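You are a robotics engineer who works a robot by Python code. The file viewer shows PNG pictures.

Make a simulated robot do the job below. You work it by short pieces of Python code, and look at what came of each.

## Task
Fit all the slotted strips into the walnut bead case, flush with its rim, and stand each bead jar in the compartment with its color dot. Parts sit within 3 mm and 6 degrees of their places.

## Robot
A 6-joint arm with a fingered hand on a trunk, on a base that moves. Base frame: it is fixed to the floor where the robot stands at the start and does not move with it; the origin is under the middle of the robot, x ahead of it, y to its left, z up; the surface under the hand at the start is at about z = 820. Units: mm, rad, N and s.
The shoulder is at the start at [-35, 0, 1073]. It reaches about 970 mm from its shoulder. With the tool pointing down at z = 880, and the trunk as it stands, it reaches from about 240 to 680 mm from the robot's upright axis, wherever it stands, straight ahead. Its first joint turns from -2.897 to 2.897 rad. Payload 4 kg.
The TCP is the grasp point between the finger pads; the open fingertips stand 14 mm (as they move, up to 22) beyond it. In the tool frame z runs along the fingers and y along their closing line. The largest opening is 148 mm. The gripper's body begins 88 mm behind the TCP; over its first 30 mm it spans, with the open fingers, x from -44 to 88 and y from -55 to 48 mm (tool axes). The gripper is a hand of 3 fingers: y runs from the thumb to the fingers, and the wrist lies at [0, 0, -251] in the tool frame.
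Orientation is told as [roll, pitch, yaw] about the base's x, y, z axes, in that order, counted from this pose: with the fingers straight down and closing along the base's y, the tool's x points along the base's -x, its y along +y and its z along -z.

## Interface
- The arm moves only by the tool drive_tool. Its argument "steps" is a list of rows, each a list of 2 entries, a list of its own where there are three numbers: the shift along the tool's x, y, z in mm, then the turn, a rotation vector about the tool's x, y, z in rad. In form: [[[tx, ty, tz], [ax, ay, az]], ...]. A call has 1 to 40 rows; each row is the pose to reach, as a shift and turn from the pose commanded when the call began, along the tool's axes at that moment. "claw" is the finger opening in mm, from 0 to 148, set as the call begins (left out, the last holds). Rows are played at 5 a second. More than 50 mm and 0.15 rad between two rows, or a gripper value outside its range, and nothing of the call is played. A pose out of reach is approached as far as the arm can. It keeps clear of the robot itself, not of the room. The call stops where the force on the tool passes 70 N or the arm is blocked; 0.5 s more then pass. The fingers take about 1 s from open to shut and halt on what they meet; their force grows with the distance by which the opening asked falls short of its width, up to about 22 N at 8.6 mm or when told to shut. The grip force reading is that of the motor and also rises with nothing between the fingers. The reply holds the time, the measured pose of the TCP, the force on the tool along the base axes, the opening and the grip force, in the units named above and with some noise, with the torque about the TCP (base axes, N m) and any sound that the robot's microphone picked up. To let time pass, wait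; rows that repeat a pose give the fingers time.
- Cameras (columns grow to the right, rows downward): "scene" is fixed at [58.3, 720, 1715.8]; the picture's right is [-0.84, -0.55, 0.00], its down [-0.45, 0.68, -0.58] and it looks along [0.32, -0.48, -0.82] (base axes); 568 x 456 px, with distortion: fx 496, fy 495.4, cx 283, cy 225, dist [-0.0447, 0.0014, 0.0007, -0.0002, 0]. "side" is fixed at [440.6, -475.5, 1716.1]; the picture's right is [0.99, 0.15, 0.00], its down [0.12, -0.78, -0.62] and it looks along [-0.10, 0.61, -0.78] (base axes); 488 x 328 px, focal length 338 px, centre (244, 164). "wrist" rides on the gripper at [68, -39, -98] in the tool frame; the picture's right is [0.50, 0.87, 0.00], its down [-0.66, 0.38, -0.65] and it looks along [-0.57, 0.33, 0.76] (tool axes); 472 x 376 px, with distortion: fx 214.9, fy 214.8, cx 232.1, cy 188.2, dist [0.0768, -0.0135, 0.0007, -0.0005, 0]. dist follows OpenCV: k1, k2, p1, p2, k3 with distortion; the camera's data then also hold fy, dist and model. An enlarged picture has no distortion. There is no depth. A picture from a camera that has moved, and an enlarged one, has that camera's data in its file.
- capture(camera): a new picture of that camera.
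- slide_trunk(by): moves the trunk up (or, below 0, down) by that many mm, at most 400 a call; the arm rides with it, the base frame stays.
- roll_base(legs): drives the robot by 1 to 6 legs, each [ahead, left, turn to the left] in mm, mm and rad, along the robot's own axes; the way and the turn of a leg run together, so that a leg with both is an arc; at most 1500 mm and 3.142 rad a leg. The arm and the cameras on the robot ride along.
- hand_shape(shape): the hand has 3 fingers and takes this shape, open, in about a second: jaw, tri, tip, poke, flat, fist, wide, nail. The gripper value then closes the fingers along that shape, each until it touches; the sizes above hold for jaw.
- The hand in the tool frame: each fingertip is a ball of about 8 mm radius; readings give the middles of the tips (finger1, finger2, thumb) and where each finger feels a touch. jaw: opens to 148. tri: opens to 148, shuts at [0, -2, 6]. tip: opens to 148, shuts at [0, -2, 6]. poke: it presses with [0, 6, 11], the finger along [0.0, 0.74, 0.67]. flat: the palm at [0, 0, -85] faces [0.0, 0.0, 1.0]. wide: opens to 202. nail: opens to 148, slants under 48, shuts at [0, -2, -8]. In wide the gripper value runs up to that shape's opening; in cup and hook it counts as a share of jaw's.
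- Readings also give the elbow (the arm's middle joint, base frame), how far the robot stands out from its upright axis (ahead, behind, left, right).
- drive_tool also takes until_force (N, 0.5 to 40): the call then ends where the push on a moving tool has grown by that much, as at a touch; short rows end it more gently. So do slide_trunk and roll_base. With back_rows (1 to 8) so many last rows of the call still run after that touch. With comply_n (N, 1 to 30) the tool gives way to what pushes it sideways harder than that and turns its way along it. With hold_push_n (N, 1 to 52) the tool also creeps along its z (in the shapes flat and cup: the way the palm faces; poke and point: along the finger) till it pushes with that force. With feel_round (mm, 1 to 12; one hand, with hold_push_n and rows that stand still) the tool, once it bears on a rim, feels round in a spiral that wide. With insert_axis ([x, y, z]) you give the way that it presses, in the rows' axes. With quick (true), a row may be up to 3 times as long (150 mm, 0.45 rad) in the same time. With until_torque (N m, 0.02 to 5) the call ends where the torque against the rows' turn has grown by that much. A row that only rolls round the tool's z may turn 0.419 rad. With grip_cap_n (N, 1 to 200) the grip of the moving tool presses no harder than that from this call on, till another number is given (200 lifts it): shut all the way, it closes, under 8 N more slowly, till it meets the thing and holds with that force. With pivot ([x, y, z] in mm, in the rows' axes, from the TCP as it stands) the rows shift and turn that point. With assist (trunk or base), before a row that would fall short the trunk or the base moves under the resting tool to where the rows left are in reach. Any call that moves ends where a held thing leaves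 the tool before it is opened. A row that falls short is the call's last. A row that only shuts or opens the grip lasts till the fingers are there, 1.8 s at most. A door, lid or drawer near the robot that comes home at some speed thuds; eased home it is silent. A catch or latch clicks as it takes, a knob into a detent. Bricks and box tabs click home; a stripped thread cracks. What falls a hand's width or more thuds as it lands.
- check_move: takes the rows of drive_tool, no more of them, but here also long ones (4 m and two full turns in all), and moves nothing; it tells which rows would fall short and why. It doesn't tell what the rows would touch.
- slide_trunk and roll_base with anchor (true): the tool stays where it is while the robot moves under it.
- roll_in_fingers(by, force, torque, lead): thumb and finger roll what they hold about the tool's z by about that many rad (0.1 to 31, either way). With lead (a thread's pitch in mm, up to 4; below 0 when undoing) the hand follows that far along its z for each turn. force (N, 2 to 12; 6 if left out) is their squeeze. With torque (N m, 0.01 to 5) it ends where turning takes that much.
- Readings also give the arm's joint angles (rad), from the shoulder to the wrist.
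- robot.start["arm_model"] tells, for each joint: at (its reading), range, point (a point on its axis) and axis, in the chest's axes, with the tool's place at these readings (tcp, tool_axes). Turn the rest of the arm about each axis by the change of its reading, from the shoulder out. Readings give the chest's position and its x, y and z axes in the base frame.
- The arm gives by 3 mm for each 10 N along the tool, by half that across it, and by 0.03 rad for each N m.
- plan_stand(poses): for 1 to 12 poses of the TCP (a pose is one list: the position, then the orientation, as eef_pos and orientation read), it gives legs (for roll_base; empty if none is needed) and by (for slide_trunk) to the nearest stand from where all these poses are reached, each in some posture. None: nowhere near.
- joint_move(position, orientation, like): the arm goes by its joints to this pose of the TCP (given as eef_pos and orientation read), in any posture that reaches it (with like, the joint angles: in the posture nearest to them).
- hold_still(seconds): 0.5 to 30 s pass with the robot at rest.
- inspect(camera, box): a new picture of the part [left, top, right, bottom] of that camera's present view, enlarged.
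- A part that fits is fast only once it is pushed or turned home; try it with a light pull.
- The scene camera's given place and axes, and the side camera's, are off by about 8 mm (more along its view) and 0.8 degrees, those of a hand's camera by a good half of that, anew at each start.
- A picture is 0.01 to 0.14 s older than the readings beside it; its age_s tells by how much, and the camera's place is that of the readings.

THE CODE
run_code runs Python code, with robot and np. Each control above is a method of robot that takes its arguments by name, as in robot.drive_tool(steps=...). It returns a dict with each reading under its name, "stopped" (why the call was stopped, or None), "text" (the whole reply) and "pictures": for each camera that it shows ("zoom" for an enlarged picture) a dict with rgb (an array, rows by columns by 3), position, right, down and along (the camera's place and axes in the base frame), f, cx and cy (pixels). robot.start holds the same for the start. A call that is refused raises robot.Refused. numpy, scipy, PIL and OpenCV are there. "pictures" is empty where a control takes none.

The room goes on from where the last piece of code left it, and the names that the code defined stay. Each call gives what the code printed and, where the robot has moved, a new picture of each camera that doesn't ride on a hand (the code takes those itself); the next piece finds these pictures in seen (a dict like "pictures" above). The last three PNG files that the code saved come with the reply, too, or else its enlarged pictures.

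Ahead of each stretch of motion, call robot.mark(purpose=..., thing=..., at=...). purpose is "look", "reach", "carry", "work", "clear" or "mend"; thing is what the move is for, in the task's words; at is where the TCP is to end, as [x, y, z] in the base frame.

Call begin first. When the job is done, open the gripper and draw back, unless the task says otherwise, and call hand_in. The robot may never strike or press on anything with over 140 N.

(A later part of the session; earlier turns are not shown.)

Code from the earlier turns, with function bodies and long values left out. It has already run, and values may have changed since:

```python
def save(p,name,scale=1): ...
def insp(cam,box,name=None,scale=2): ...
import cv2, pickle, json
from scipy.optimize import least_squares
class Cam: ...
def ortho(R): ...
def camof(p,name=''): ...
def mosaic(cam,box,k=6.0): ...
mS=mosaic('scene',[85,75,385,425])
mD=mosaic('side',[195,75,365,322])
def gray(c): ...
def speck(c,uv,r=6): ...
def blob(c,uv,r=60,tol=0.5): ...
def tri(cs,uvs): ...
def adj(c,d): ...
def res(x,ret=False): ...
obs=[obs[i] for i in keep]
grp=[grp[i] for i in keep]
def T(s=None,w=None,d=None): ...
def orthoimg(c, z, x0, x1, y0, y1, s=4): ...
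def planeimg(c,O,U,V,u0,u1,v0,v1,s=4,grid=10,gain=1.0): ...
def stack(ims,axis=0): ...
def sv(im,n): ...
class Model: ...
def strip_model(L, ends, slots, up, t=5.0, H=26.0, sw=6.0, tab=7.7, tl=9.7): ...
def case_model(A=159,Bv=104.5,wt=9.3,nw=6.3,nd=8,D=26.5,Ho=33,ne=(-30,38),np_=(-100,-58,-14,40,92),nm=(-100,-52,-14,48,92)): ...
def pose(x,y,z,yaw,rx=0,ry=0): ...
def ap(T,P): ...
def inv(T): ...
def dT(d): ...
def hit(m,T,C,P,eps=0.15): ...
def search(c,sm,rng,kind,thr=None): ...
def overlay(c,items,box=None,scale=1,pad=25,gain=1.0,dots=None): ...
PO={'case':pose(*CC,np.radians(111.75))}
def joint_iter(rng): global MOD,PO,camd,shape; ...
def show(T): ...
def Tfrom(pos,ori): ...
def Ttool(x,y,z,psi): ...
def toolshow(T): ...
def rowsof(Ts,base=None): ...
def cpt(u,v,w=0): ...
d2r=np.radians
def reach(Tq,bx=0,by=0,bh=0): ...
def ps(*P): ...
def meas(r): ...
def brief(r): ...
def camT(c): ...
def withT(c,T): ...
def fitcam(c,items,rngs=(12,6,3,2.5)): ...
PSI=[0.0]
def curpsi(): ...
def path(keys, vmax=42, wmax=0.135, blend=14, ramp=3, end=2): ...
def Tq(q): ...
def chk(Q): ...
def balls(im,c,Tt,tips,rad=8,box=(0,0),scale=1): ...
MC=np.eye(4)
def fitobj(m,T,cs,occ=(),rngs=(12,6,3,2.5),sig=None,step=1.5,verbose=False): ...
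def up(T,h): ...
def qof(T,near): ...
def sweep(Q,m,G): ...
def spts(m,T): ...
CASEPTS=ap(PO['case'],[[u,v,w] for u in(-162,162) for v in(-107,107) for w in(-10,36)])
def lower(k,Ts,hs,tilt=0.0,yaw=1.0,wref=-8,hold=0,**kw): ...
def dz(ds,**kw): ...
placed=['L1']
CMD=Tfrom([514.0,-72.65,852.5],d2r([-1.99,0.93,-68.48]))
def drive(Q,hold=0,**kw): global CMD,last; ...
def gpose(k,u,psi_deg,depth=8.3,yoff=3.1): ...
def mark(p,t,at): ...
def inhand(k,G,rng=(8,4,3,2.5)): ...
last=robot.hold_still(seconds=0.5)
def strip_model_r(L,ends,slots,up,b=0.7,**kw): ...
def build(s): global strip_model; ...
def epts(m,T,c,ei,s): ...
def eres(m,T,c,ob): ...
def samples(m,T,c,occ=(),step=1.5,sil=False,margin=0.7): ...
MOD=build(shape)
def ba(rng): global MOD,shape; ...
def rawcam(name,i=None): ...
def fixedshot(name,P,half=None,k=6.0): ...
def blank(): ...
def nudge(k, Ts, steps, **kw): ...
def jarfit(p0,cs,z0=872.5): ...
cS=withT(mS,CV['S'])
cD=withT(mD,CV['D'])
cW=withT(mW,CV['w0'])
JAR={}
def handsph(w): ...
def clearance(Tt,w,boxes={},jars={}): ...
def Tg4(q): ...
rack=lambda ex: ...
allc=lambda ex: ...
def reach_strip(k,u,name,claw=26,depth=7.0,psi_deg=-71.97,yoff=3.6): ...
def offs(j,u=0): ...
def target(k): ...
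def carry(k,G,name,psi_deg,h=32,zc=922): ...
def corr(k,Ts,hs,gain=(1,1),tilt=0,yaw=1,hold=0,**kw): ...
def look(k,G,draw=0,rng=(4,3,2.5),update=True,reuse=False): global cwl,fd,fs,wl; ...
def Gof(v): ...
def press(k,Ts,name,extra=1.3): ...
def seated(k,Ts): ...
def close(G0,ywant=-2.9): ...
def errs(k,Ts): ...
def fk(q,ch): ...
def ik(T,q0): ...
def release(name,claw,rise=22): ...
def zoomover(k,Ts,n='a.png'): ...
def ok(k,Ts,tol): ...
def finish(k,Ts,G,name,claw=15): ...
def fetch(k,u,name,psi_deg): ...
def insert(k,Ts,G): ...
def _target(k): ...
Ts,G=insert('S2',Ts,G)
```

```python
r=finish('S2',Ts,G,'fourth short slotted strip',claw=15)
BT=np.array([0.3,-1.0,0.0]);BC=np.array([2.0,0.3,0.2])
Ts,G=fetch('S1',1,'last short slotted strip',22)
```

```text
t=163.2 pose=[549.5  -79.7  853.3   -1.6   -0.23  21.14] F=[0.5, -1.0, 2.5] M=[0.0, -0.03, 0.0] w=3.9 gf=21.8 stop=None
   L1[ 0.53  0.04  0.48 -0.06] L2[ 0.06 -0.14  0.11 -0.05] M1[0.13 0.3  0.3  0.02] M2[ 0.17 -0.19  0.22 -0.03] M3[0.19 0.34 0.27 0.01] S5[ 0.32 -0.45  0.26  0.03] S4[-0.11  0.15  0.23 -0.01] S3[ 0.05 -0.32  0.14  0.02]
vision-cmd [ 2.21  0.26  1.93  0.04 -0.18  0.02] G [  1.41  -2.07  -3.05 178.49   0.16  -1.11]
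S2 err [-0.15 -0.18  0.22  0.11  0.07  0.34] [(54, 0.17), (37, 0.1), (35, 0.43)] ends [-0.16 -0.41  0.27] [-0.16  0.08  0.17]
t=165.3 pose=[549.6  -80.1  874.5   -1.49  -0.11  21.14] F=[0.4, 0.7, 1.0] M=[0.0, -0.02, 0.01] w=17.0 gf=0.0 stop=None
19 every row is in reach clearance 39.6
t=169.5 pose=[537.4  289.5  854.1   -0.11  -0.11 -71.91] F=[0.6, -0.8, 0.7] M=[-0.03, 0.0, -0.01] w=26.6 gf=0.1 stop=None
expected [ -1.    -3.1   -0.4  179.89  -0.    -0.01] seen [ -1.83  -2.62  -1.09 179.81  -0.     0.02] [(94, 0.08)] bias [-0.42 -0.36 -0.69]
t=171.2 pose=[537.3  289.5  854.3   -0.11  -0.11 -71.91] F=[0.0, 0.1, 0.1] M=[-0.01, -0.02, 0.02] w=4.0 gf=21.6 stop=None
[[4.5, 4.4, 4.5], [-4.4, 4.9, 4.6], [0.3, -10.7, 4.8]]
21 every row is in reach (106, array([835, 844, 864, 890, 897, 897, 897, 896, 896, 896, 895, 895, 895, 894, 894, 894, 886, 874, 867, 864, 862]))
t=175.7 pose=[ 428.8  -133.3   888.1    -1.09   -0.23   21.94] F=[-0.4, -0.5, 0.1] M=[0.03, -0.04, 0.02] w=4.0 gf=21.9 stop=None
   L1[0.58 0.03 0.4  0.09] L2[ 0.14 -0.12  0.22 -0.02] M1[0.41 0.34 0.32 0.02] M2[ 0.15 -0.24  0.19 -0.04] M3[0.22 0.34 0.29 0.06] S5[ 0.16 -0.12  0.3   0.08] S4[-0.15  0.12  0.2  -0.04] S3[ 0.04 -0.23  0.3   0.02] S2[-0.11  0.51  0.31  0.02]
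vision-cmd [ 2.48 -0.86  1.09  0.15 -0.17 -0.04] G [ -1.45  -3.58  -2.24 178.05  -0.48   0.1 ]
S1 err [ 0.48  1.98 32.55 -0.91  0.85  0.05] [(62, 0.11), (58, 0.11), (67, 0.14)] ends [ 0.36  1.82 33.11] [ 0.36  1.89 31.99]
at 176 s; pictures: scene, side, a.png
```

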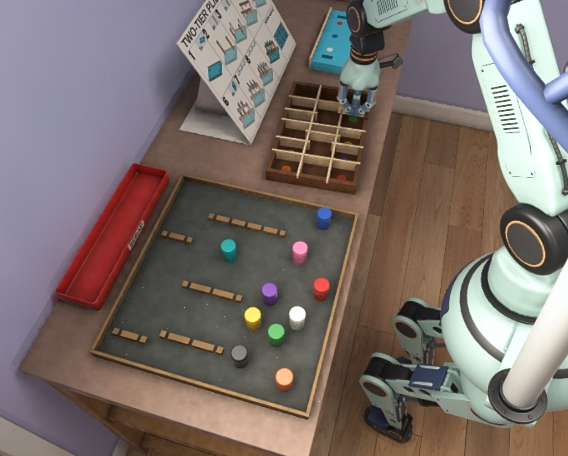

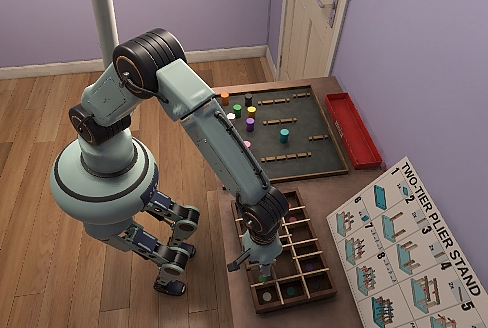

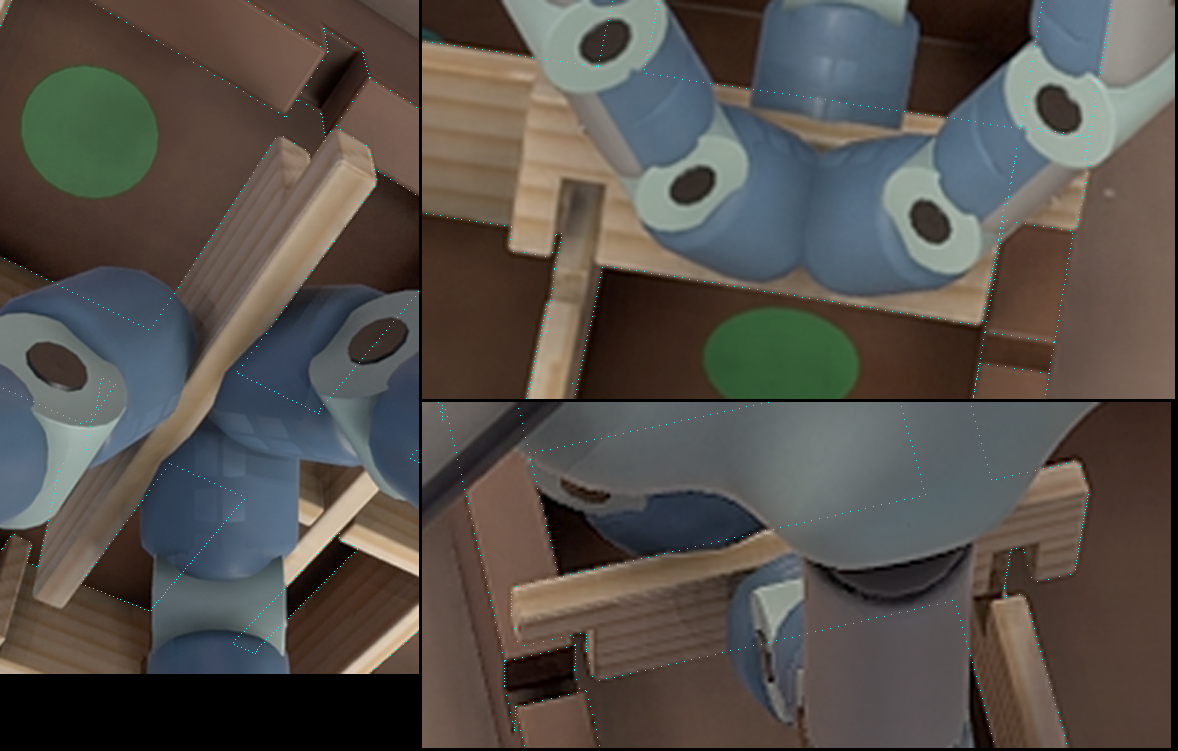

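```python
Ts,G=insert('S1',Ts,G);zoomover('S1',Ts)
DD={'red':(306,831),'blue':(331,931),'yellow':(357,1031),'green':(406,1222),'white':(434,1330),'teal':(577,1297),'black':(726,1262),'purple':(688,1152),'pink':(589,871),'orange':(557,782)}
zf=tri([cS,cD],[blob(mS,(1642,198),45),blob(mD,(434,1330),45)])[2];print('floor',zf,PO['case'][2,3]-zf)
DOTS={k:cD.onz(blob(mD,uv,45),zf) for k,uv in DD.items()}
for k in DOTS: print(k,DOTS[k],ap(inv(PO['case']),DOTS[k]))
print('mat',[tri([ [cS,cW,cD][i] for i in o],list(o.values()))[2].round(1) for o,g_ in zip(obs,grp) if g_=='mat'])
```

```text
t=177.4 pose=[ 427.6  -131.2   877.2    -2.06    0.52   22.  ] F=[-0.3, -0.1, -0.9] M=[-0.02, 0.01, -0.02] w=4.0 gf=21.6 stop=None
   L1[0.55 0.03 0.42 0.08] L2[ 0.16 -0.11  0.24 -0.03] M1[0.36 0.33 0.31 0.02] M2[ 0.15 -0.23  0.2  -0.04] M3[0.21 0.35 0.28 0.05] S5[ 0.16 -0.1   0.29  0.09] S4[-0.15  0.12  0.2  -0.05] S3[ 0.04 -0.23  0.32  0.01] S2[-0.11  0.54  0.35  0.01]
vision-cmd [ 1.93 -0.2   0.19  0.08 -0.34 -0.01] G [ -1.48  -3.58  -2.3  177.83  -0.59   0.11]
S1 err [ 0.41 -0.54 20.48 -0.14  0.28  0.01] [(50, 0.15), (61, 0.25), (56, 0.23)] ends [ 0.37 -0.57 20.66] [ 0.37 -0.55 20.29]
t=179.2 pose=[ 428.7  -132.6   860.     -2.06    0.52   22.  ] F=[-0.2, 0.2, -1.1] M=[0.01, 0.0, -0.02] w=4.0 gf=21.9 stop=None
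   L1[0.56 0.04 0.42 0.08] L2[ 0.36 -0.11  0.26  0.  ] M1[0.33 0.22 0.31 0.03] M2[ 0.17 -0.22  0.2  -0.03] M3[0.21 0.28 0.27 0.04] S5[ 0.17 -0.11  0.26  0.09] S4[-0.15  0.14  0.21 -0.05] S3[ 0.03 -0.2   0.29  0.  ] S2[-0.12  0.54  0.35  0.01]
vision-cmd [ 1.92 -0.3   0.53  0.08 -0.32  0.  ] G [ -1.47  -3.52  -2.17 178.55  -0.59   0.06]
S1 err [ 0.24 -0.05  4.2   0.57  0.26  0.08] [(39, 0.12), (54, 0.12), (39, 0.15)] ends [ 0.21 -0.02  4.37] [0.21 0.08 4.04]
floor 830.0321814061821 27.64515491191719
red [364.55  31.86 830.03] [121.11  67.5  -27.63]
blue [385.09 -19.66 830.03] [ 65.65  67.53 -27.63]
yellow [404.65 -68.78 830.03] [ 12.77  67.58 -27.63]
green [ 438.64 -153.95  830.03] [-78.93  67.6  -27.63]
white [ 456.09 -197.72  830.03] [-126.04   67.63  -27.64]
teal [ 515.12 -174.12  830.03] [-126.02    4.06  -27.65]
black [ 578.02 -149.12  830.03] [-126.14  -63.63  -27.66]
purple [ 559.2  -102.62  830.03] [-75.97 -63.4  -27.66]
pink [505.24  32.6  830.03] [ 69.62 -63.44 -27.65]
orange [485.98  80.71 830.03] [121.44 -63.39 -27.65]
mat [np.float64(827.9), np.float64(827.8), np.float64(827.8), np.float64(827.9), np.float64(828.0), np.float64(828.0), np.float64(828.0), np.float64(827.8), np.float64(828.1), np.float64(828.0), np.float64(828.0), np.float64(827.8), np.float64(828.0), np.float64(827.7)]
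at 179 s; pictures: scene, side, a.png
```

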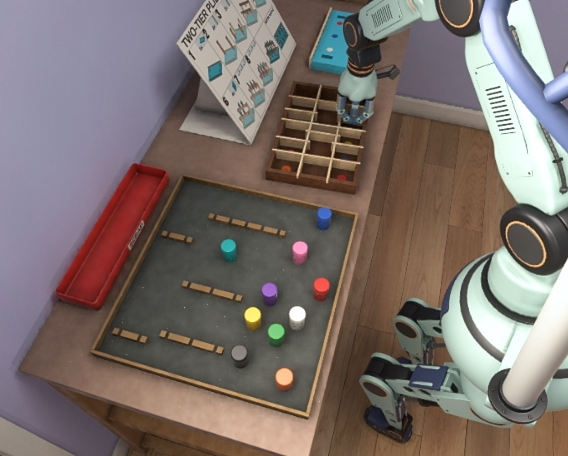

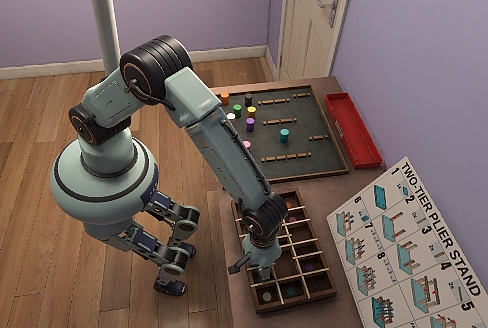

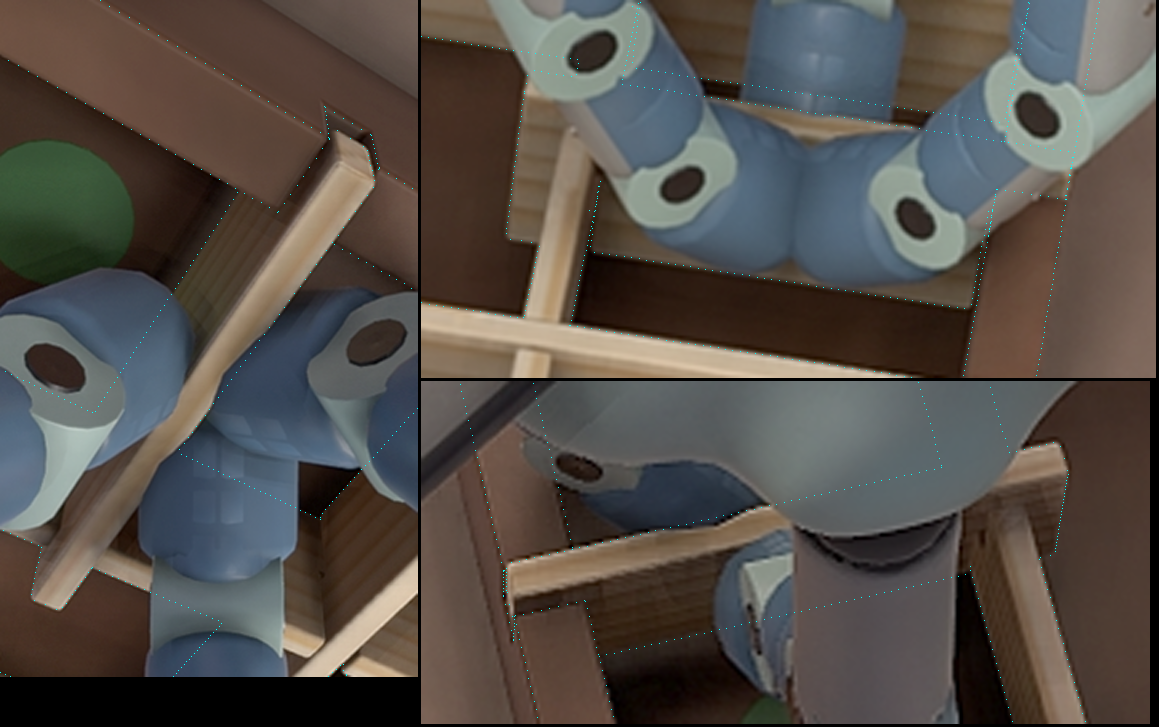

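```python
r=finish('S1',Ts,G,'last short slotted strip',claw=13)
JH=44.8
PJ={k:np.r_[DOTS[k][:2],830.03+JH,14.9] for k in DOTS}
psis=np.arange(-130,61,5.)
def cl_tab(J,k,w):
    out={}
    for j in J:
        if j==k or np.linalg.norm(J[j][:2]-J[k][:2])>110: continue
        out[j]=np.array([list(clearance(Ttool(J[k][0],J[k][1],J[k][2],d2r(p)),w,jars={j:J[j]}).values())[0] for p in psis])
    return out
CP={k:cl_tab(JAR,k,46) for k in JAR};CQ={k:cl_tab(PJ,k,42) for k in JAR}
def mins(tab,js):
    a=[tab[j] for j in js if j in tab];return np.min(a,0) if a else np.full(len(psis),99.)
def plan(order,need=7.0,p0=22.):
    st=[]
    for i,k in enumerate(order): st+=[mins(CP[k],order[i+1:]),mins(CQ[k],order[:i])]
    cost=np.abs(psis-p0)*0.5;bk=[]
    for n,c in enumerate(st):
        pen=np.maximum(need-c,0)**2*30+0.05*np.abs(psis+30)
        if n==0: cost=cost+pen;bk.append(None);continue
        M=cost[:,None]+0.5*np.abs(psis[:,None]-psis[None]);bk.append(M.argmin(0));cost=M.min(0)+pen
    i=cost.argmin();tot=cost[i];ii=[i]
    for b in bk[:0:-1]: ii.append(b[ii[-1]])
    ii=ii[::-1];return tot,[(psis[a],st[n][a]) for n,a in enumerate(ii)]
rng_=np.random.default_rng(0);best=(1e9,None)
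for tr in range(6):
    o=list(rng_.permutation(list(JAR)));c=plan(o)[0]
    for it in range(500):
        a,b=rng_.integers(0,10,2);o2=o[:];o2.insert(b,o2.pop(a));c2=plan(o2)[0]
        if c2<=c: o,c=o2,c2
    if c<best[0]: best=(c,o)
ORDER=[str(k) for k in best[1]];tot,pl=plan(ORDER);print(tot)
PLAN={k:(pl[2*i][0],pl[2*i+1][0]) for i,k in enumerate(ORDER)}
for i,k in enumerate(ORDER): print(k,pl[2*i],pl[2*i+1])
```

```text
t=180.1 pose=[ 429.9  -131.2   855.9    -2.06    0.52   22.  ] F=[-0.5, -0.5, 2.4] M=[0.01, -0.01, -0.02] w=3.9 gf=22.1 stop=None
   L1[0.59 0.04 0.39 0.07] L2[ 0.3  -0.26  0.31 -0.02] M1[0.23 0.35 0.3  0.03] M2[ 0.17 -0.21  0.21 -0.01] M3[0.21 0.34 0.26 0.03] S5[ 0.15 -0.12  0.25  0.07] S4[-0.07  0.15  0.23 -0.07] S3[ 0.03 -0.21  0.32  0.01] S2[-0.11  0.54  0.35  0.01]
vision-cmd [ 3.01 -0.48  1.61  0.06 -0.29 -0.02] G [ -1.41  -3.54  -2.28 178.53  -0.43   0.03]
S1 err [-0.54  0.51  0.08  0.58  0.07  0.09] [(39, 0.12), (39, 0.14), (37, 0.14)] ends [-0.55  0.54  0.12] [-0.55  0.65  0.04]
t=182.1 pose=[ 428.2  -133.1   876.     -2.18    0.34   22.06] F=[0.3, 0.3, 0.5] M=[-0.02, -0.02, -0.01] w=9.9 gf=0.0 stop=None
26.0
pink (np.float64(-30.0), np.float64(38.4)) (np.float64(-30.0), np.float64(99.0))
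yellow (np.float64(-30.0), np.float64(11.1)) (np.float64(-30.0), np.float64(99.0))
teal (np.float64(-30.0), np.float64(99.0)) (np.float64(-30.0), np.float64(99.0))
white (np.float64(-30.0), np.float64(11.4)) (np.float64(-30.0), np.float64(10.4))
blue (np.float64(-30.0), np.float64(99.0)) (np.float64(-30.0), np.float64(16.3))
black (np.float64(-30.0), np.float64(16.0)) (np.float64(-30.0), np.float64(21.6))
purple (np.float64(-30.0), np.float64(25.5)) (np.float64(-30.0), np.float64(14.4))
orange (np.float64(-30.0), np.float64(39.4)) (np.float64(-30.0), np.float64(15.5))
green (np.float64(-30.0), np.float64(99.0)) (np.float64(-30.0), np.float64(11.8))
red (np.float64(-30.0), np.float64(99.0)) (np.float64(-30.0), np.float64(18.4))
at 182 s; pictures: scene, side
```

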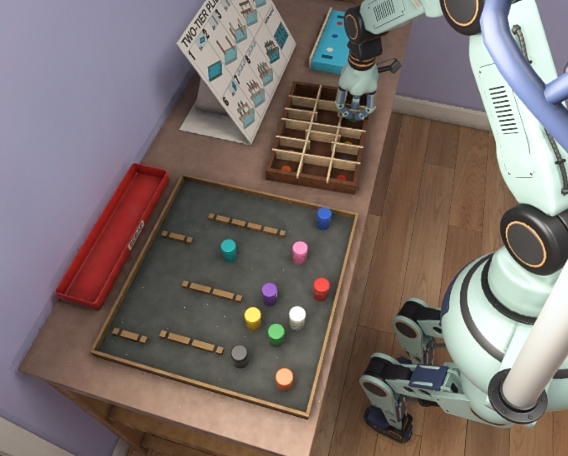

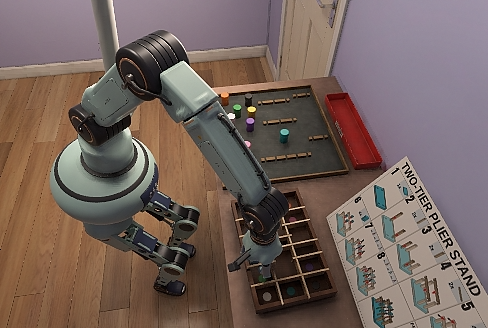

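```python
PSJ=d2r(-30);DONE=[]
def jars_now(): return {k:(PJ[k] if k in DONE else JAR[k]) for k in JAR}
def reach_jar(k):
    qg=np.r_[JAR[k][:3]-BT+[0,0,-0.2],PSJ];mark('reach',k+' bead jar',qg)
    q0=qof(CMD,PSI[0]);d=qg-q0[:4];a=q0[:4]+0.05*d;a[2]=916;b=q0[:4]+0.96*d;b[2]=918;b[3]=qg[3]
    Q=path([a,b,qg+[0,0,30,0],qg+[0,0,17,0]],blend=11,ramp=2)
    Q=np.r_[Q,[np.r_[qg+[0,0,h,0],0,0] for h in(8,2.5,0)]]
    Qd=np.r_[[q0],Q];Qd=np.concatenate([np.linspace(a_,b_,4)[1:] for a_,b_ in zip(Qd[:-1],Qd[1:])])
    cl=min(min(clearance(Tq(q),46,{'case':(MOD['case'],PO['case'])},jars_now()).values()) for q in Qd);c=chk(Q);print(len(Q),c,'clearance',cl)
    assert c.startswith('every') and cl>2.5
    return drive(Q,claw=46)
def handocc(c,P,Tt,w):
    S=handsph(w);C=ap(Tt,S[:,:3]);R=S[:,3]+2
    ex=np.array([[0,0,-110,55],[0,0,-160,50],[0,0,-210,55],[0,0,-260,65]]+[[55*np.cos(d2r(a)),55*np.sin(d2r(a)),z,13] for a in(30,150,270) for z in(-55,-70,-85)]+[[72,-41,-108,20],[50,-29,-120,12]])
    if c.name!='wrist': C=np.r_[C,ap(Tt,ex[:,:3])];R=np.r_[R,ex[:,3]]
    d=P-c.pos;L=np.linalg.norm(d,axis=1);d=d/L[:,None];t=(C-c.pos)@d.T;dist=np.sqrt(np.maximum(((C-c.pos)**2).sum(1)[:,None]-t**2,0))
    return ((dist<R[:,None])&(t<L[None]+3)).any(0)
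def lidfit(p0,cs,Tt=None,w=30,zsig=0.7,rngs=(10,5,3)):
    # far half of the lid's rim, against whatever lies behind it
    x=np.array(p0[:3],float);z0=x[2];RL=14.85
    for rg in rngs:
        OB=[]
        for c in cs:
            a=np.arctan2(*(x[:2]-c.pos[:2])[::-1]);th=a+np.linspace(-1.5,1.5,60)
            P=np.c_[x[0]+RL*np.cos(th),x[1]+RL*np.sin(th),np.full(60,x[2])];uv=c.proj(P);cen=c.proj(x)
            t=np.gradient(uv,axis=0);n=np.c_[-t[:,1],t[:,0]];n/=np.linalg.norm(n,axis=1)[:,None];n*=np.sign(((uv-cen)*n).sum(1))[:,None]
            h,w_=c.img.shape[:2];k_=(uv.min(1)>12)&(uv[:,0]<w_-12)&(uv[:,1]<h-12)
            if Tt is not None: k_&=~handocc(c,P,Tt,w)
            if k_.sum()<4: continue
            th,uv,n=th[k_],uv[k_],n[k_];r_=rg*(1.5 if c.name=='wrist' else 0.7)
            withT(c,camT(c));ts=np.arange(-r_,r_+.01,.25);Qp=(uv[:,None]+ts[None,:,None]*n[:,None]).astype(np.float32)
            pr=cv2.remap(c.fi,Qp[...,0],Qp[...,1],cv2.INTER_LINEAR);g=np.linalg.norm(np.gradient(pr,axis=1),axis=2)*np.exp(-.5*(ts/r_)**2)
            OB.append((c,th,uv+ts[g.argmax(1)][:,None]*n,n))
        def f(y): return np.concatenate([((q-c.proj(np.c_[y[0]+RL*np.cos(th),y[1]+RL*np.sin(th),np.full(len(th),y[2])]))*n).sum(1) for c,th,q,n in OB]+[[(y[2]-z0)/zsig*2],(y[:2]-p0[:2])/3])
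        s=least_squares(f,x,loss='cauchy',f_scale=0.8);x=s.x
    return x,[len(o[1]) for o in OB],round(float(np.median(np.abs(s.fun))),2)
def drawlid(c,x,sc=1.5,pad=45):
    th=np.linspace(0,6.28,120);uv=c.proj(np.c_[x[0]+14.85*np.cos(th),x[1]+14.85*np.sin(th),np.full(120,x[2])]);ub=c.proj(np.c_[x[0]+14.3*np.cos(th),x[1]+14.3*np.sin(th),np.full(120,x[2]-JH)])
    al=np.r_[uv,ub];box=[al[:,0].min()-pad,al[:,1].min()-pad,al[:,0].max()+pad,al[:,1].max()+pad]
    return overlay(c,[(MOD['case'],PO['case'])],box=box,scale=sc,dots=al,gain=1.2)
def grip_jar(k):
    r=drive(np.array([qof(CMD,PSI[0])]),hold=2,claw=0,grip_cap_n=10);print(r['fingertips'],r.get('touch'))
    w=mosaic('wrist',[130,40,340,260],k=3);Tt=CMD.copy();Tt[:3,3]+=BT;c=withT(w,Tt@MC)
    x,n,e=lidfit(JAR[k],[c],Tt,30);print('jar in hand',ap(inv(Tt),x),n,e);sv(drawlid(c,x),'a.png');return ap(inv(Tt),x)
BT=np.array([-0.2,-1.0,0.3])
r=reach_jar('pink')
gj=grip_jar('pink')
```

```text
16 every row is in reach clearance 6.0
t=185.6 pose=[329.8  267.6  872.    -0.11   0.11 -30.08] F=[0.1, 0.4, -0.3] M=[-0.02, 0.01, 0.01] w=47.4 gf=0.1 stop=None
t=187.4 pose=[329.8  267.5  872.2   -0.11   0.11 -30.08] F=[-0.4, -0.1, 0.7] M=[0.05, -0.01, -0.01] w=27.2 gf=10.0 stop=None
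[[19.3, 11.3, 5.2], [-16.6, 9.2, 5.6], [0.2, -20.1, 5.0]] [[14.5, 7.4, 4.8], [-11.8, 7.6, 5.7], [0.1, -15.1, 5.6]]
jar in hand [ 1.55  0.54 -0.48] [60] 0.21
at 187 s; pictures: scene, side, a.png
```

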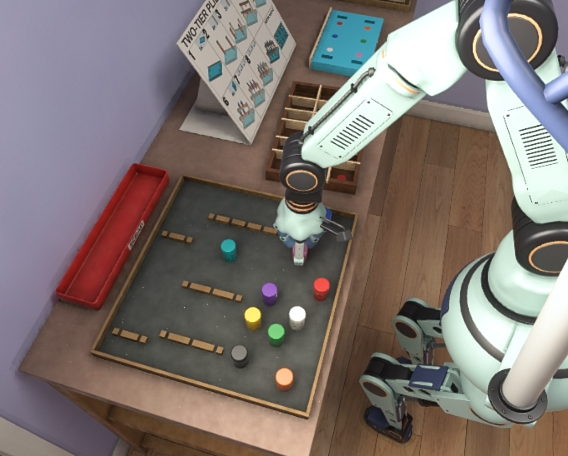

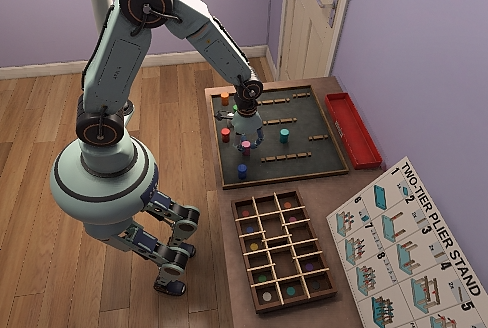

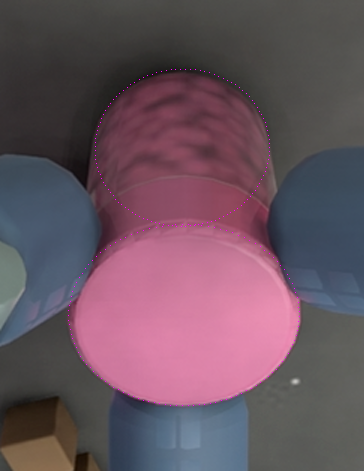

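```python
def carry_jar(k,gj,h=34):
    Tt=Ttool(0,0,0,PSJ);qp=np.r_[PJ[k][:3]-ap(Tt,gj)-BC,PSJ];mark('carry',k+' bead jar',qp);q0=qof(CMD,PSI[0]);zc=940
    lift=[q0+[0,0,d,0,0,0] for d in(5,16)];qh=qp+[0,0,h,0]
    d=qh-q0[:4];a=q0[:4]+0.1*d;a[2]=zc;b=q0[:4]+0.96*d;b[2]=zc
    CMD[2,3]+=16;Q=path([np.r_[q0[:2],zc-8,PSJ],a,b,qh+[0,0,20,0],qh+[0,0,8,0]],blend=10,ramp=2);CMD[2,3]-=16
    Q=np.r_[lift,Q,[np.r_[qh+[0,0,z,0],0,0] for z in(2.5,0)]]
    Qd=np.concatenate([np.linspace(a_,b_,5)[1:] for a_,b_ in zip(Q[:-1],Q[1:])]);J=jars_now()
    cl=min(np.hypot(max(np.linalg.norm(q[:2]-J[j][:2])-30,0),max(q[2]-JH-J[j][2],0)) for q in Qd for j in J if j!=k)
    c=chk(Q);print(len(Q),c,'jar clearance',round(cl,1),'card',sweep(Q,None,np.eye(4))[0]);assert c.startswith('every') and cl>6
    return drive(Q)
def look_jar(k,gj,draw=True):
    global wl,cwl
    Tt=meas(last);wl=mosaic('wrist',[0,0,472,300],k=3);Tc=Tt@MC;st=[(MOD['case'],PO['case'])]+[(MOD[j],PO[j]) for j in placed]
    for rg in(14,8,5,3):
        cc=withT(wl,Tc);OB=[search(cc,samples(m,T,cc,occ=st,step=2.5),rg,m.kind) for m,T in st]
        f=lambda x:np.concatenate([eres(m,T,withT(wl,Tc@dT(x)),o) for (m,T),o in zip(st,OB)])
        s=least_squares(f,np.zeros(6),loss='cauchy',f_scale=rg*0.25,x_scale=[1,1,1,.003,.003,.003]);Tc=Tc@dT(s.x)
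    cwl=withT(wl,Tc);Tv=Tc@inv(MC);x,n,e=lidfit(ap(Tv,gj),[cwl],Tv,30)
    print('cam',len(s.fun),np.median(np.abs(s.fun)).round(2),'vision-cmd',(toolshow(Tv)-toolshow(CMD)),'in hand',ap(inv(Tv),x),n,e,'lid - place',x-PJ[k][:3],'grip',last['gripper_force'],last['grip_width'])
    if draw: sv(drawlid(cwl,x,sc=1.2,pad=200),'a.png')
    return x,Tv
BC=np.array([1.8,0.1,0.3])
r=carry_jar('pink',gj)
x,Tv=look_jar('pink',gj)
```

```text
14 every row is in reach jar clearance 35.6 card 95
t=190.5 pose=[504.9   30.3  909.2   -0.11   0.11 -30.08] F=[0.0, -0.8, 0.1] M=[0.01, 0.0, -0.01] w=28.2 gf=10.1 stop=None
cam 612 0.19 vision-cmd [ 1.37 -0.31  0.4   0.   -0.02 -0.06] in hand [ 2.22 -0.13 -1.6 ] [60] 0.23 lid - place [-1.34 -0.65 35.21] grip 10.1 28.2
at 191 s; pictures: scene, side, a.png
```

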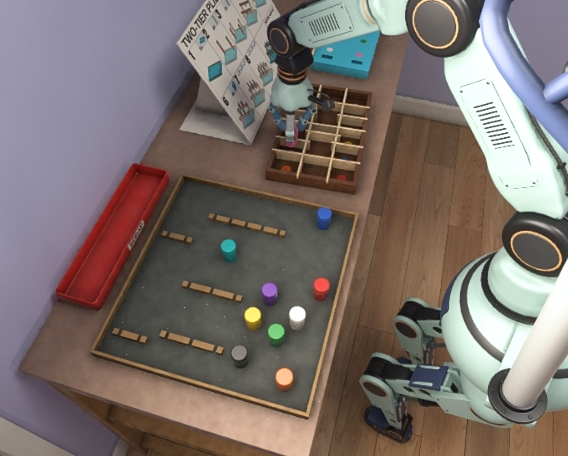

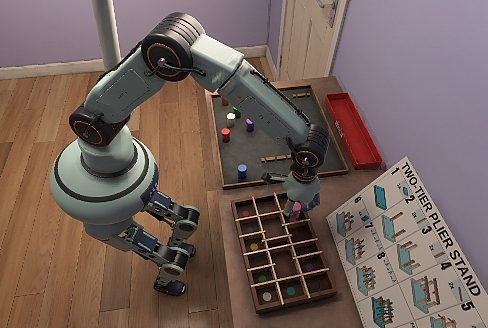

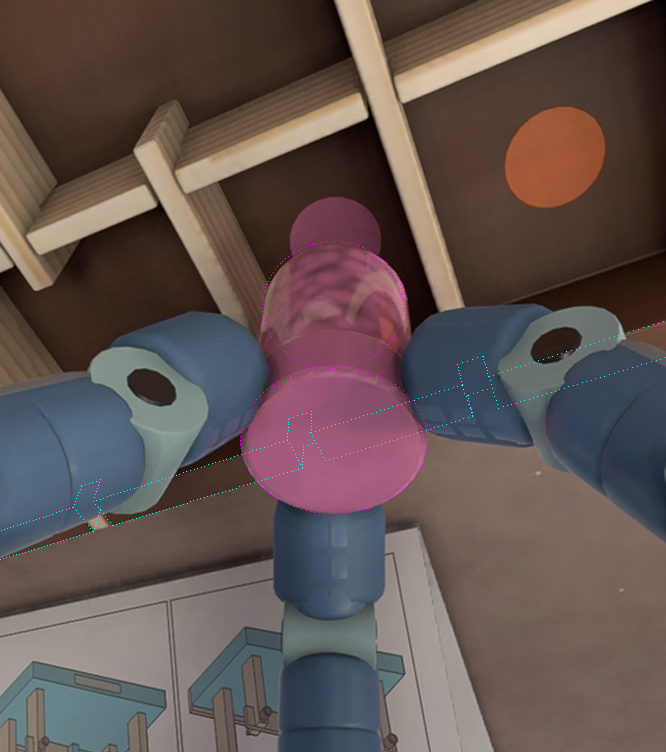

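```python
_lidfit=lidfit
def lidfit(p0,cs,Tt=None,w=30,zsig=0.1,rngs=(10,5,3)): return _lidfit(p0,cs,Tt,w,zsig,rngs)
def set_jar(k,x):
    e=x-PJ[k][:3];assert np.abs(e[:2]).max()<4 and 28<e[2]<40
    q0=qof(CMD,PSI[0]);hs=np.array([e[2]-3,e[2]-10,16,9,4,1.2,-0.6]);c=-0.8*e[:2]
    r=drive(np.array([q0+[c[0],c[1],h-e[2],0,0,0] for h in hs]),hold=1);print(r.get('mean force'))
    return r
def let_go(k):
    q0=qof(CMD,PSI[0]);mark('clear',k+' bead jar',q0[:3]+[0,0,26])
    r=drive(np.array([q0+[0,0,d,0,0,0] for d in (0,0.3,3,12,26)]),claw=42);DONE.append(k);return r
x,n,e=lidfit(ap(Tv,gj),[cwl],Tv,30);print(ap(inv(Tv),x),x-PJ['pink'][:3])
r=set_jar('pink',x)
x,Tv=look_jar('pink',gj)
```

```text
[ 1.27  0.48 -0.49] [-0.22 -0.61 34.1 ]
t=192.2 pose=[507.    31.1  874.    -0.11   0.11 -30.08] F=[1.0, -0.1, -0.4] M=[0.01, -0.01, 0.03] w=27.6 gf=10.4 stop=None
None
cam 531 0.24 vision-cmd [ 0.71 -0.06  0.94 -0.04 -0.02 -0.08] in hand [ 1.77  0.4  -0.48] [59] 0.25 lid - place [-1.17  0.31 -0.06] grip 10.4 27.6
at 192 s; pictures: scene, side, a.png
```

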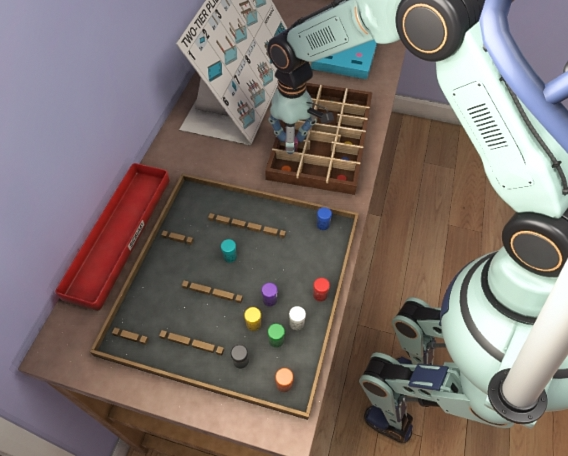

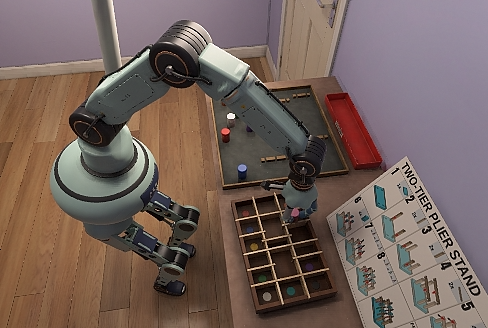

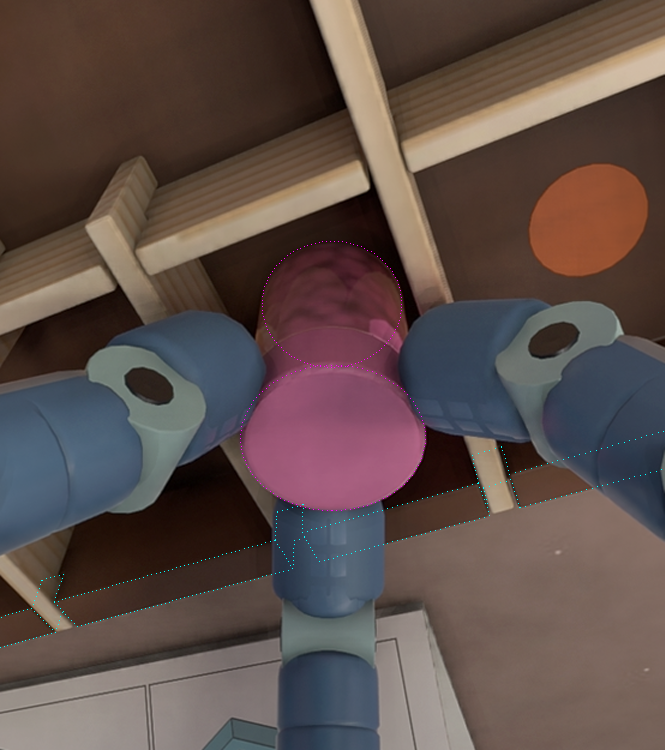

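```python
def check_jars(ks,Tt=None):
    a=fixedshot('scene',CASEPTS,half=2);b=fixedshot('side',CASEPTS,half=2)
    for k in ks:
        x,n,e=_lidfit(PJ[k],[a,b],Tt,30,0.5,(8,5,3));print('  check',k,x-PJ[k][:3],n,e)
    return a,b
r=let_go('pink')
BT=np.array([0.2,-1.3,0.2])
r=reach_jar('yellow')
check_jars(['pink'])
gj=grip_jar('yellow');assert last['gripper_force']>6 and 22<last['grip_width']<33
r=carry_jar('yellow',gj)
x,Tv=look_jar('yellow',gj)
```

```text
t=194.3 pose=[506.1   30.6  899.2   -0.11   0.   -30.08] F=[-0.2, -0.6, -0.4] M=[-0.01, -0.01, -0.01] w=43.5 gf=0.0 stop=None
16 every row is in reach clearance 6.0
t=197.9 pose=[323.6  438.8  871.5   -0.11   0.11 -30.08] F=[0.1, -0.3, -0.3] M=[-0.01, -0.02, 0.02] w=47.1 gf=0.1 stop=None
  check pink [-1.64  0.31  0.21] [60, 60] 0.13
t=199.7 pose=[323.6  438.9  871.5   -0.11   0.11 -30.08] F=[0.0, -0.6, 0.1] M=[0.02, 0.01, 0.01] w=27.7 gf=9.7 stop=None
[[17.4, 11.3, 5.0], [-16.8, 9.7, 5.7], [-0.5, -19.8, 4.8]] [[14.7, 7.4, 5.1], [-12.5, 6.5, 5.7], [1.0, -15.2, 5.0]]
jar in hand [ 1.46  0.39 -2.54] [60] 0.22
20 every row is in reach jar clearance 18.9 card 207
t=204.0 pose=[405.8  -70.9  907.8   -0.11   0.11 -30.08] F=[-0.1, -0.8, -0.5] M=[-0.02, 0.0, 0.01] w=27.7 gf=9.9 stop=None
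cam 1094 0.25 vision-cmd [ 1.84 -1.12  1.08 -0.05 -0.   -0.08] in hand [ 1.35  0.41 -2.54] [60] 0.25 lid - place [ 0.14 -1.25 34.78] grip 9.9 27.7
at 204 s; pictures: scene, side, a.png
```

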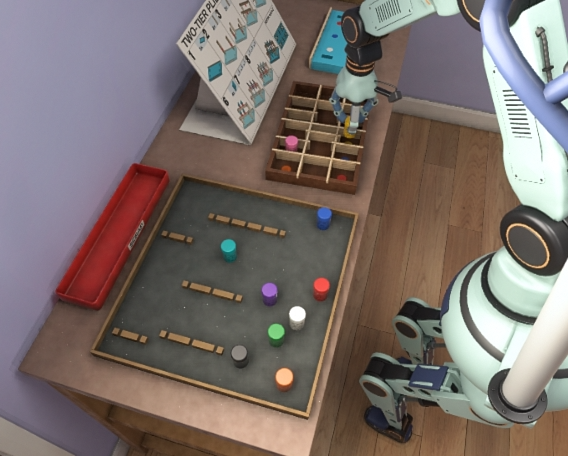

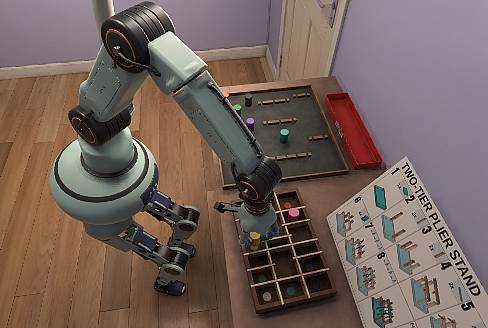

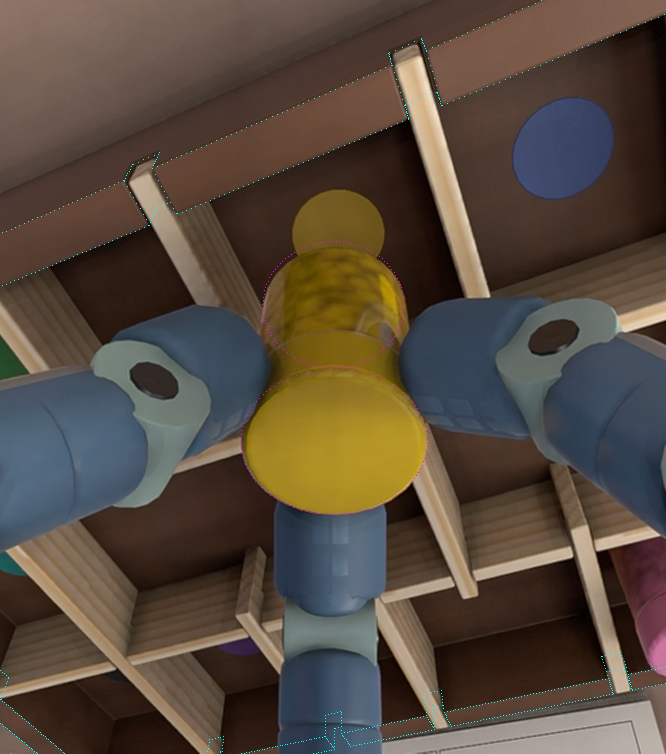

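```python
def lid_in_hand(w,zgeo,g0=(0.5,0.5)):
    # wrist picture in the tool's axes (z flipped up); depth from apparent size and from the grasp height
    Tt=Ttool(0,0,0,0);c=withT(w,Tt@MC);p0=ap(Tt,[g0[0],g0[1],zgeo])
    x,n,e=_lidfit(p0,[c],Tt,30,3.0,(10,5,3));gf=ap(inv(Tt),x)
    z=0.5*(zgeo+np.clip(gf[2]+0.7,zgeo-2,zgeo+2));o=MC[:3,3];g=o+(gf-o)*(z-o[2])/(gf[2]-o[2])
    return g,gf,e
def grip_jar(k):
    r=drive(np.array([qof(CMD,PSI[0])]),hold=2,claw=0,grip_cap_n=10)
    assert r['gripper_force']>6 and 22<r['grip_width']<33
    global ZG
    ZG=r['eef_pos'][2]+0.1-JAR[k][2]
    g,gf,e=lid_in_hand(mosaic('wrist',[130,40,340,260],k=3),ZG);print('jar in hand',g,'free fit',gf,e);return g
def look_jar(k,gj,draw=True,reuse=False):
    global wl,cwl
    Tt=meas(last)
    if not reuse: wl=mosaic('wrist',[0,0,472,300],k=3)
    Tc=Tt@MC;st=[(MOD['case'],PO['case'])]+[(MOD[j],PO[j]) for j in placed]
    for rg in(14,8,5,3):
        cc=withT(wl,Tc);OB=[search(cc,samples(m,T,cc,occ=st,step=2.5),rg,m.kind) for m,T in st]
        f=lambda x:np.concatenate([eres(m,T,withT(wl,Tc@dT(x)),o) for (m,T),o in zip(st,OB)])
        s=least_squares(f,np.zeros(6),loss='cauchy',f_scale=rg*0.25,x_scale=[1,1,1,.003,.003,.003]);Tc=Tc@dT(s.x)
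    cwl=withT(wl,Tc);Tv=Tc@inv(MC);g,gf,e=lid_in_hand(wl,ZG,gj[:2]);x=ap(Tv,g)
    print('cam',len(s.fun),np.median(np.abs(s.fun)).round(2),'vision-cmd',(toolshow(Tv)-toolshow(CMD))[:3],'in hand',g,e,'lid - place',x-PJ[k][:3],'grip',last['gripper_force'],last['grip_width'])
    if draw: sv(drawlid(cwl,x,sc=1.0,pad=160),'a.png')
    return x,Tv
def set_jar(k,x):
    e=x-PJ[k][:3];assert np.abs(e[:2]).max()<4 and 28<e[2]<40
    q0=qof(CMD,PSI[0]);hs=np.array([e[2]-3,e[2]-10,16,9,4,1.2,-0.7]);c=-0.85*e[:2]+[0.4,0]
    return drive(np.array([q0+[c[0],c[1],h-e[2],0,0,0] for h in hs]),hold=1)
ZG=871.6-872.7
x,Tv=look_jar('yellow',gj,reuse=True)
r=set_jar('yellow',x);assert abs(r['force'][2])<8
r=let_go('yellow')
BT=np.array([0.3,-1.2,-0.3])
r=reach_jar('teal')
check_jars(['pink','yellow'])
gj=grip_jar('teal')
BC=np.array([1.7,-0.3,0.5])
r=carry_jar('teal',gj)
x,Tv=look_jar('teal',gj)
```

```text
cam 1094 0.25 vision-cmd [ 1.84 -1.12  1.08] in hand [ 0.41  0.99 -1.29] 0.28 lid - place [ 1.25 -1.23 33.53] grip 9.9 27.7
t=205.8 pose=[404.9  -69.7  872.3   -0.11   0.11 -30.08] F=[-0.6, -0.8, 1.2] M=[0.01, 0.04, -0.01] w=27.7 gf=9.7 stop=None
t=207.9 pose=[404.9  -70.4  898.2   -0.11   0.   -30.08] F=[-0.1, 0.6, -0.3] M=[-0.01, 0.02, -0.02] w=44.2 gf=0.1 stop=None
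15 every row is in reach clearance 6.1
t=211.2 pose=[451.1  345.7  872.8   -0.11   0.   -30.08] F=[-0.7, -0.3, -0.6] M=[-0.01, -0.01, -0.02] w=48.4 gf=0.1 stop=None
  check pink [-1.59  0.55 -0.17] [60, 60] 0.38
  check yellow [-0.32  1.    0.09] [60, 60] 0.13
t=213.1 pose=[451.1  345.5  872.5    0.     0.11 -30.08] F=[1.2, -0.5, 1.0] M=[-0.01, 0.02, 0.01] w=26.9 gf=7.2 stop=None
jar in hand [1.67 1.22 0.13] free fit [ 1.99  1.02 -0.35] 0.17
20 every row is in reach jar clearance 20.4 card 119
t=217.5 pose=[ 516.2  -176.9   908.2    -0.11    0.11  -30.08] F=[0.2, 0.3, -0.3] M=[0.03, -0.02, 0.0] w=26.9 gf=6.8 stop=None
cam 455 0.27 vision-cmd [ 2.33 -0.04 -0.38] in hand [ 1.75  1.13 -0.03] 0.21 lid - place [ 0.52  0.22 33.28] grip 6.8 26.9
at 217 s; pictures: scene, side, a.png
```

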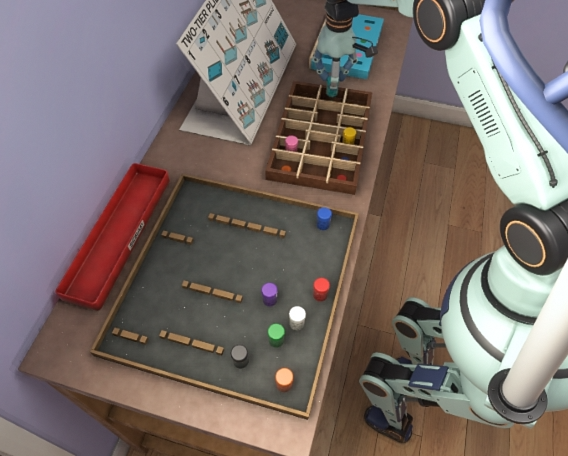

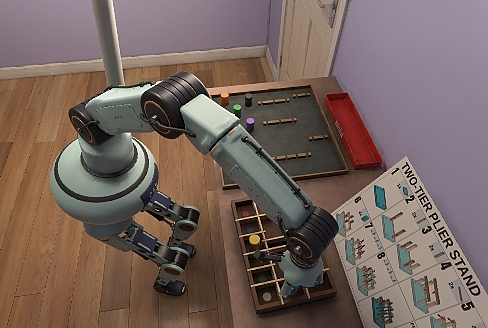

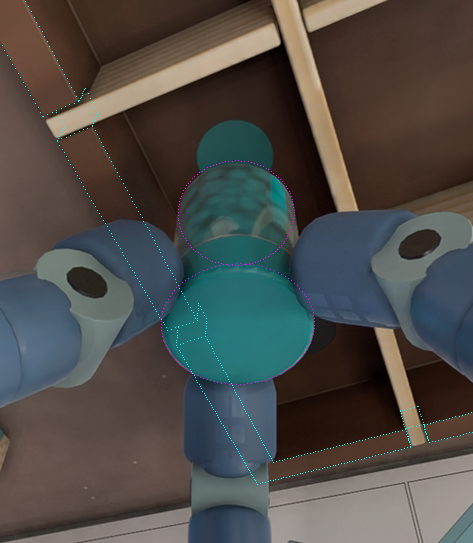

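```python
def step(k,x,nxt):
    r=set_jar(k,x);assert abs(r['force'][2])<9 and not r['stopped']
    let_go(k)
    reach_jar(nxt)
    check_jars(DONE[-2:])
    gj=grip_jar(nxt)
    carry_jar(nxt,gj);assert last['gripper_force']>4
    return look_jar(nxt,gj)[0]
def grip_jar(k):
    r=drive(np.array([qof(CMD,PSI[0])]),hold=2,claw=0,grip_cap_n=10)
    assert r['gripper_force']>4.5 and 22<r['grip_width']<33
    global ZG
    ZG=r['eef_pos'][2]+0.1-JAR[k][2]
    g,gf,e=lid_in_hand(mosaic('wrist',[130,40,340,260],k=3),ZG);print('jar in hand',g,'free fit',gf,e);return g
BT=np.array([0.5,-1.3,0.0]);BC=np.array([1.9,-0.3,0.3])
x=step('teal',x,'white')
```

```text
t=219.1 pose=[ 516.3  -176.1   874.6    -0.11    0.11  -30.08] F=[0.0, 0.5, -0.2] M=[0.0, -0.01, 0.01] w=27.3 gf=7.0 stop=None
t=221.1 pose=[ 515.8  -177.3   902.1    -0.11    0.    -30.08] F=[0.4, 0.0, -0.4] M=[0.03, 0.03, -0.01] w=42.7 gf=0.0 stop=None
20 every row is in reach clearance 6.1
t=225.4 pose=[254.9  391.   872.7   -0.11   0.11 -30.08] F=[0.8, -0.8, -0.2] M=[-0.02, -0.03, 0.0] w=47.7 gf=0.0 stop=None
  check yellow [-0.32  1.02  0.05] [60, 60] 0.2
  check teal [0.88 0.74 0.17] [60, 60] 0.14
t=227.2 pose=[254.9  391.   872.9   -0.11   0.11 -30.08] F=[-0.2, 0.0, -0.7] M=[-0.03, -0.01, 0.01] w=25.9 gf=9.6 stop=None
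jar in hand [ 0.99  1.03 -0.09] free fit [ 1.74  0.58 -1.19] 0.21
22 every row is in reach jar clearance 20.4 card 210
t=231.9 pose=[ 455.8  -199.2   909.2    -0.11    0.11  -30.08] F=[0.3, 0.1, -0.5] M=[-0.04, -0.02, 0.01] w=25.8 gf=10.2 stop=None
cam 583 0.3 vision-cmd [1.96 0.25 0.08] in hand [ 1.11  1.1  -0.34] 0.17 lid - place [ 0.    0.66 34.03] grip 10.2 25.8
at 232 s; pictures: scene, side, a.png
```

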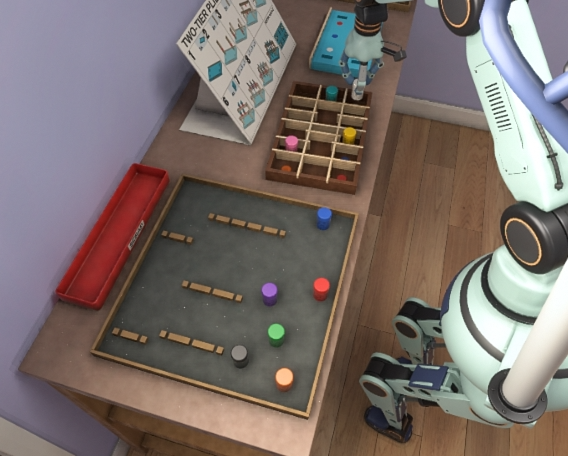

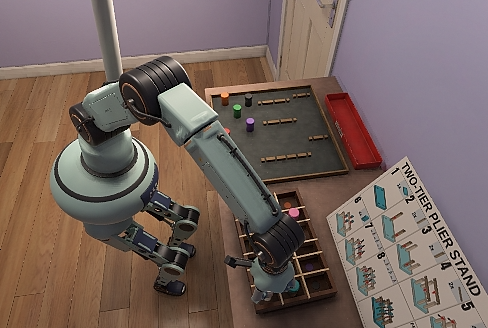

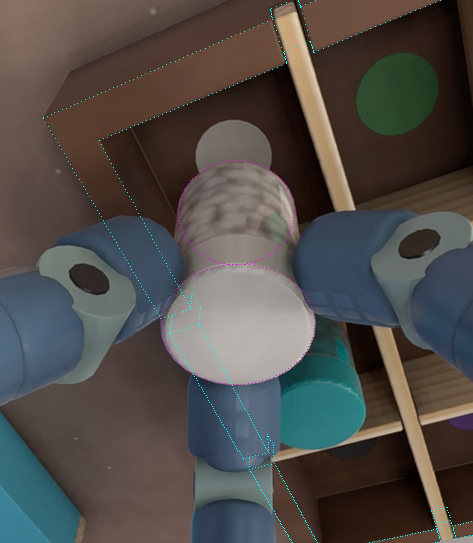

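```python
x=step('white',x,'blue')
```

```text
t=233.6 pose=[ 458.3  -199.    874.4    -0.11    0.11  -30.08] F=[-0.3, 0.1, -0.3] M=[0.01, -0.02, 0.05] w=25.8 gf=9.7 stop=None
t=235.7 pose=[ 456.8  -200.8   900.7    -0.11    0.    -30.08] F=[0.2, 0.7, -0.9] M=[-0.01, -0.02, 0.0] w=41.6 gf=0.1 stop=None
15 every row is in reach clearance 6.1
t=239.0 pose=[332.2  168.4  872.3   -0.11   0.11 -30.08] F=[1.0, -0.3, -0.9] M=[-0.03, -0.01, -0.01] w=45.5 gf=0.1 stop=None
  check teal [0.91 0.79 0.1 ] [60, 60] 0.14
  check white [ 0.97  0.55 -1.19] [60, 60] 0.34
t=240.8 pose=[332.1  168.4  872.3   -0.11   0.11 -30.08] F=[0.4, -0.2, -0.6] M=[0.03, 0.0, 0.01] w=25.4 gf=7.0 stop=None
jar in hand [ 0.4   0.29 -0.52] free fit [ 1.04 -0.08 -1.44] 0.2
12 every row is in reach jar clearance 23.4 card 209
t=243.5 pose=[385.4  -19.1  908.    -0.11   0.11 -30.08] F=[-0.8, -0.5, -1.0] M=[0.0, 0.0, -0.02] w=25.7 gf=10.7 stop=None
cam 1035 0.24 vision-cmd [ 2.03 -0.07  0.48] in hand [-0.19  0.49 -0.24] 0.22 lid - place [ 0.74  0.11 33.9 ] grip 10.7 25.7
at 244 s; pictures: scene, side, a.png
```

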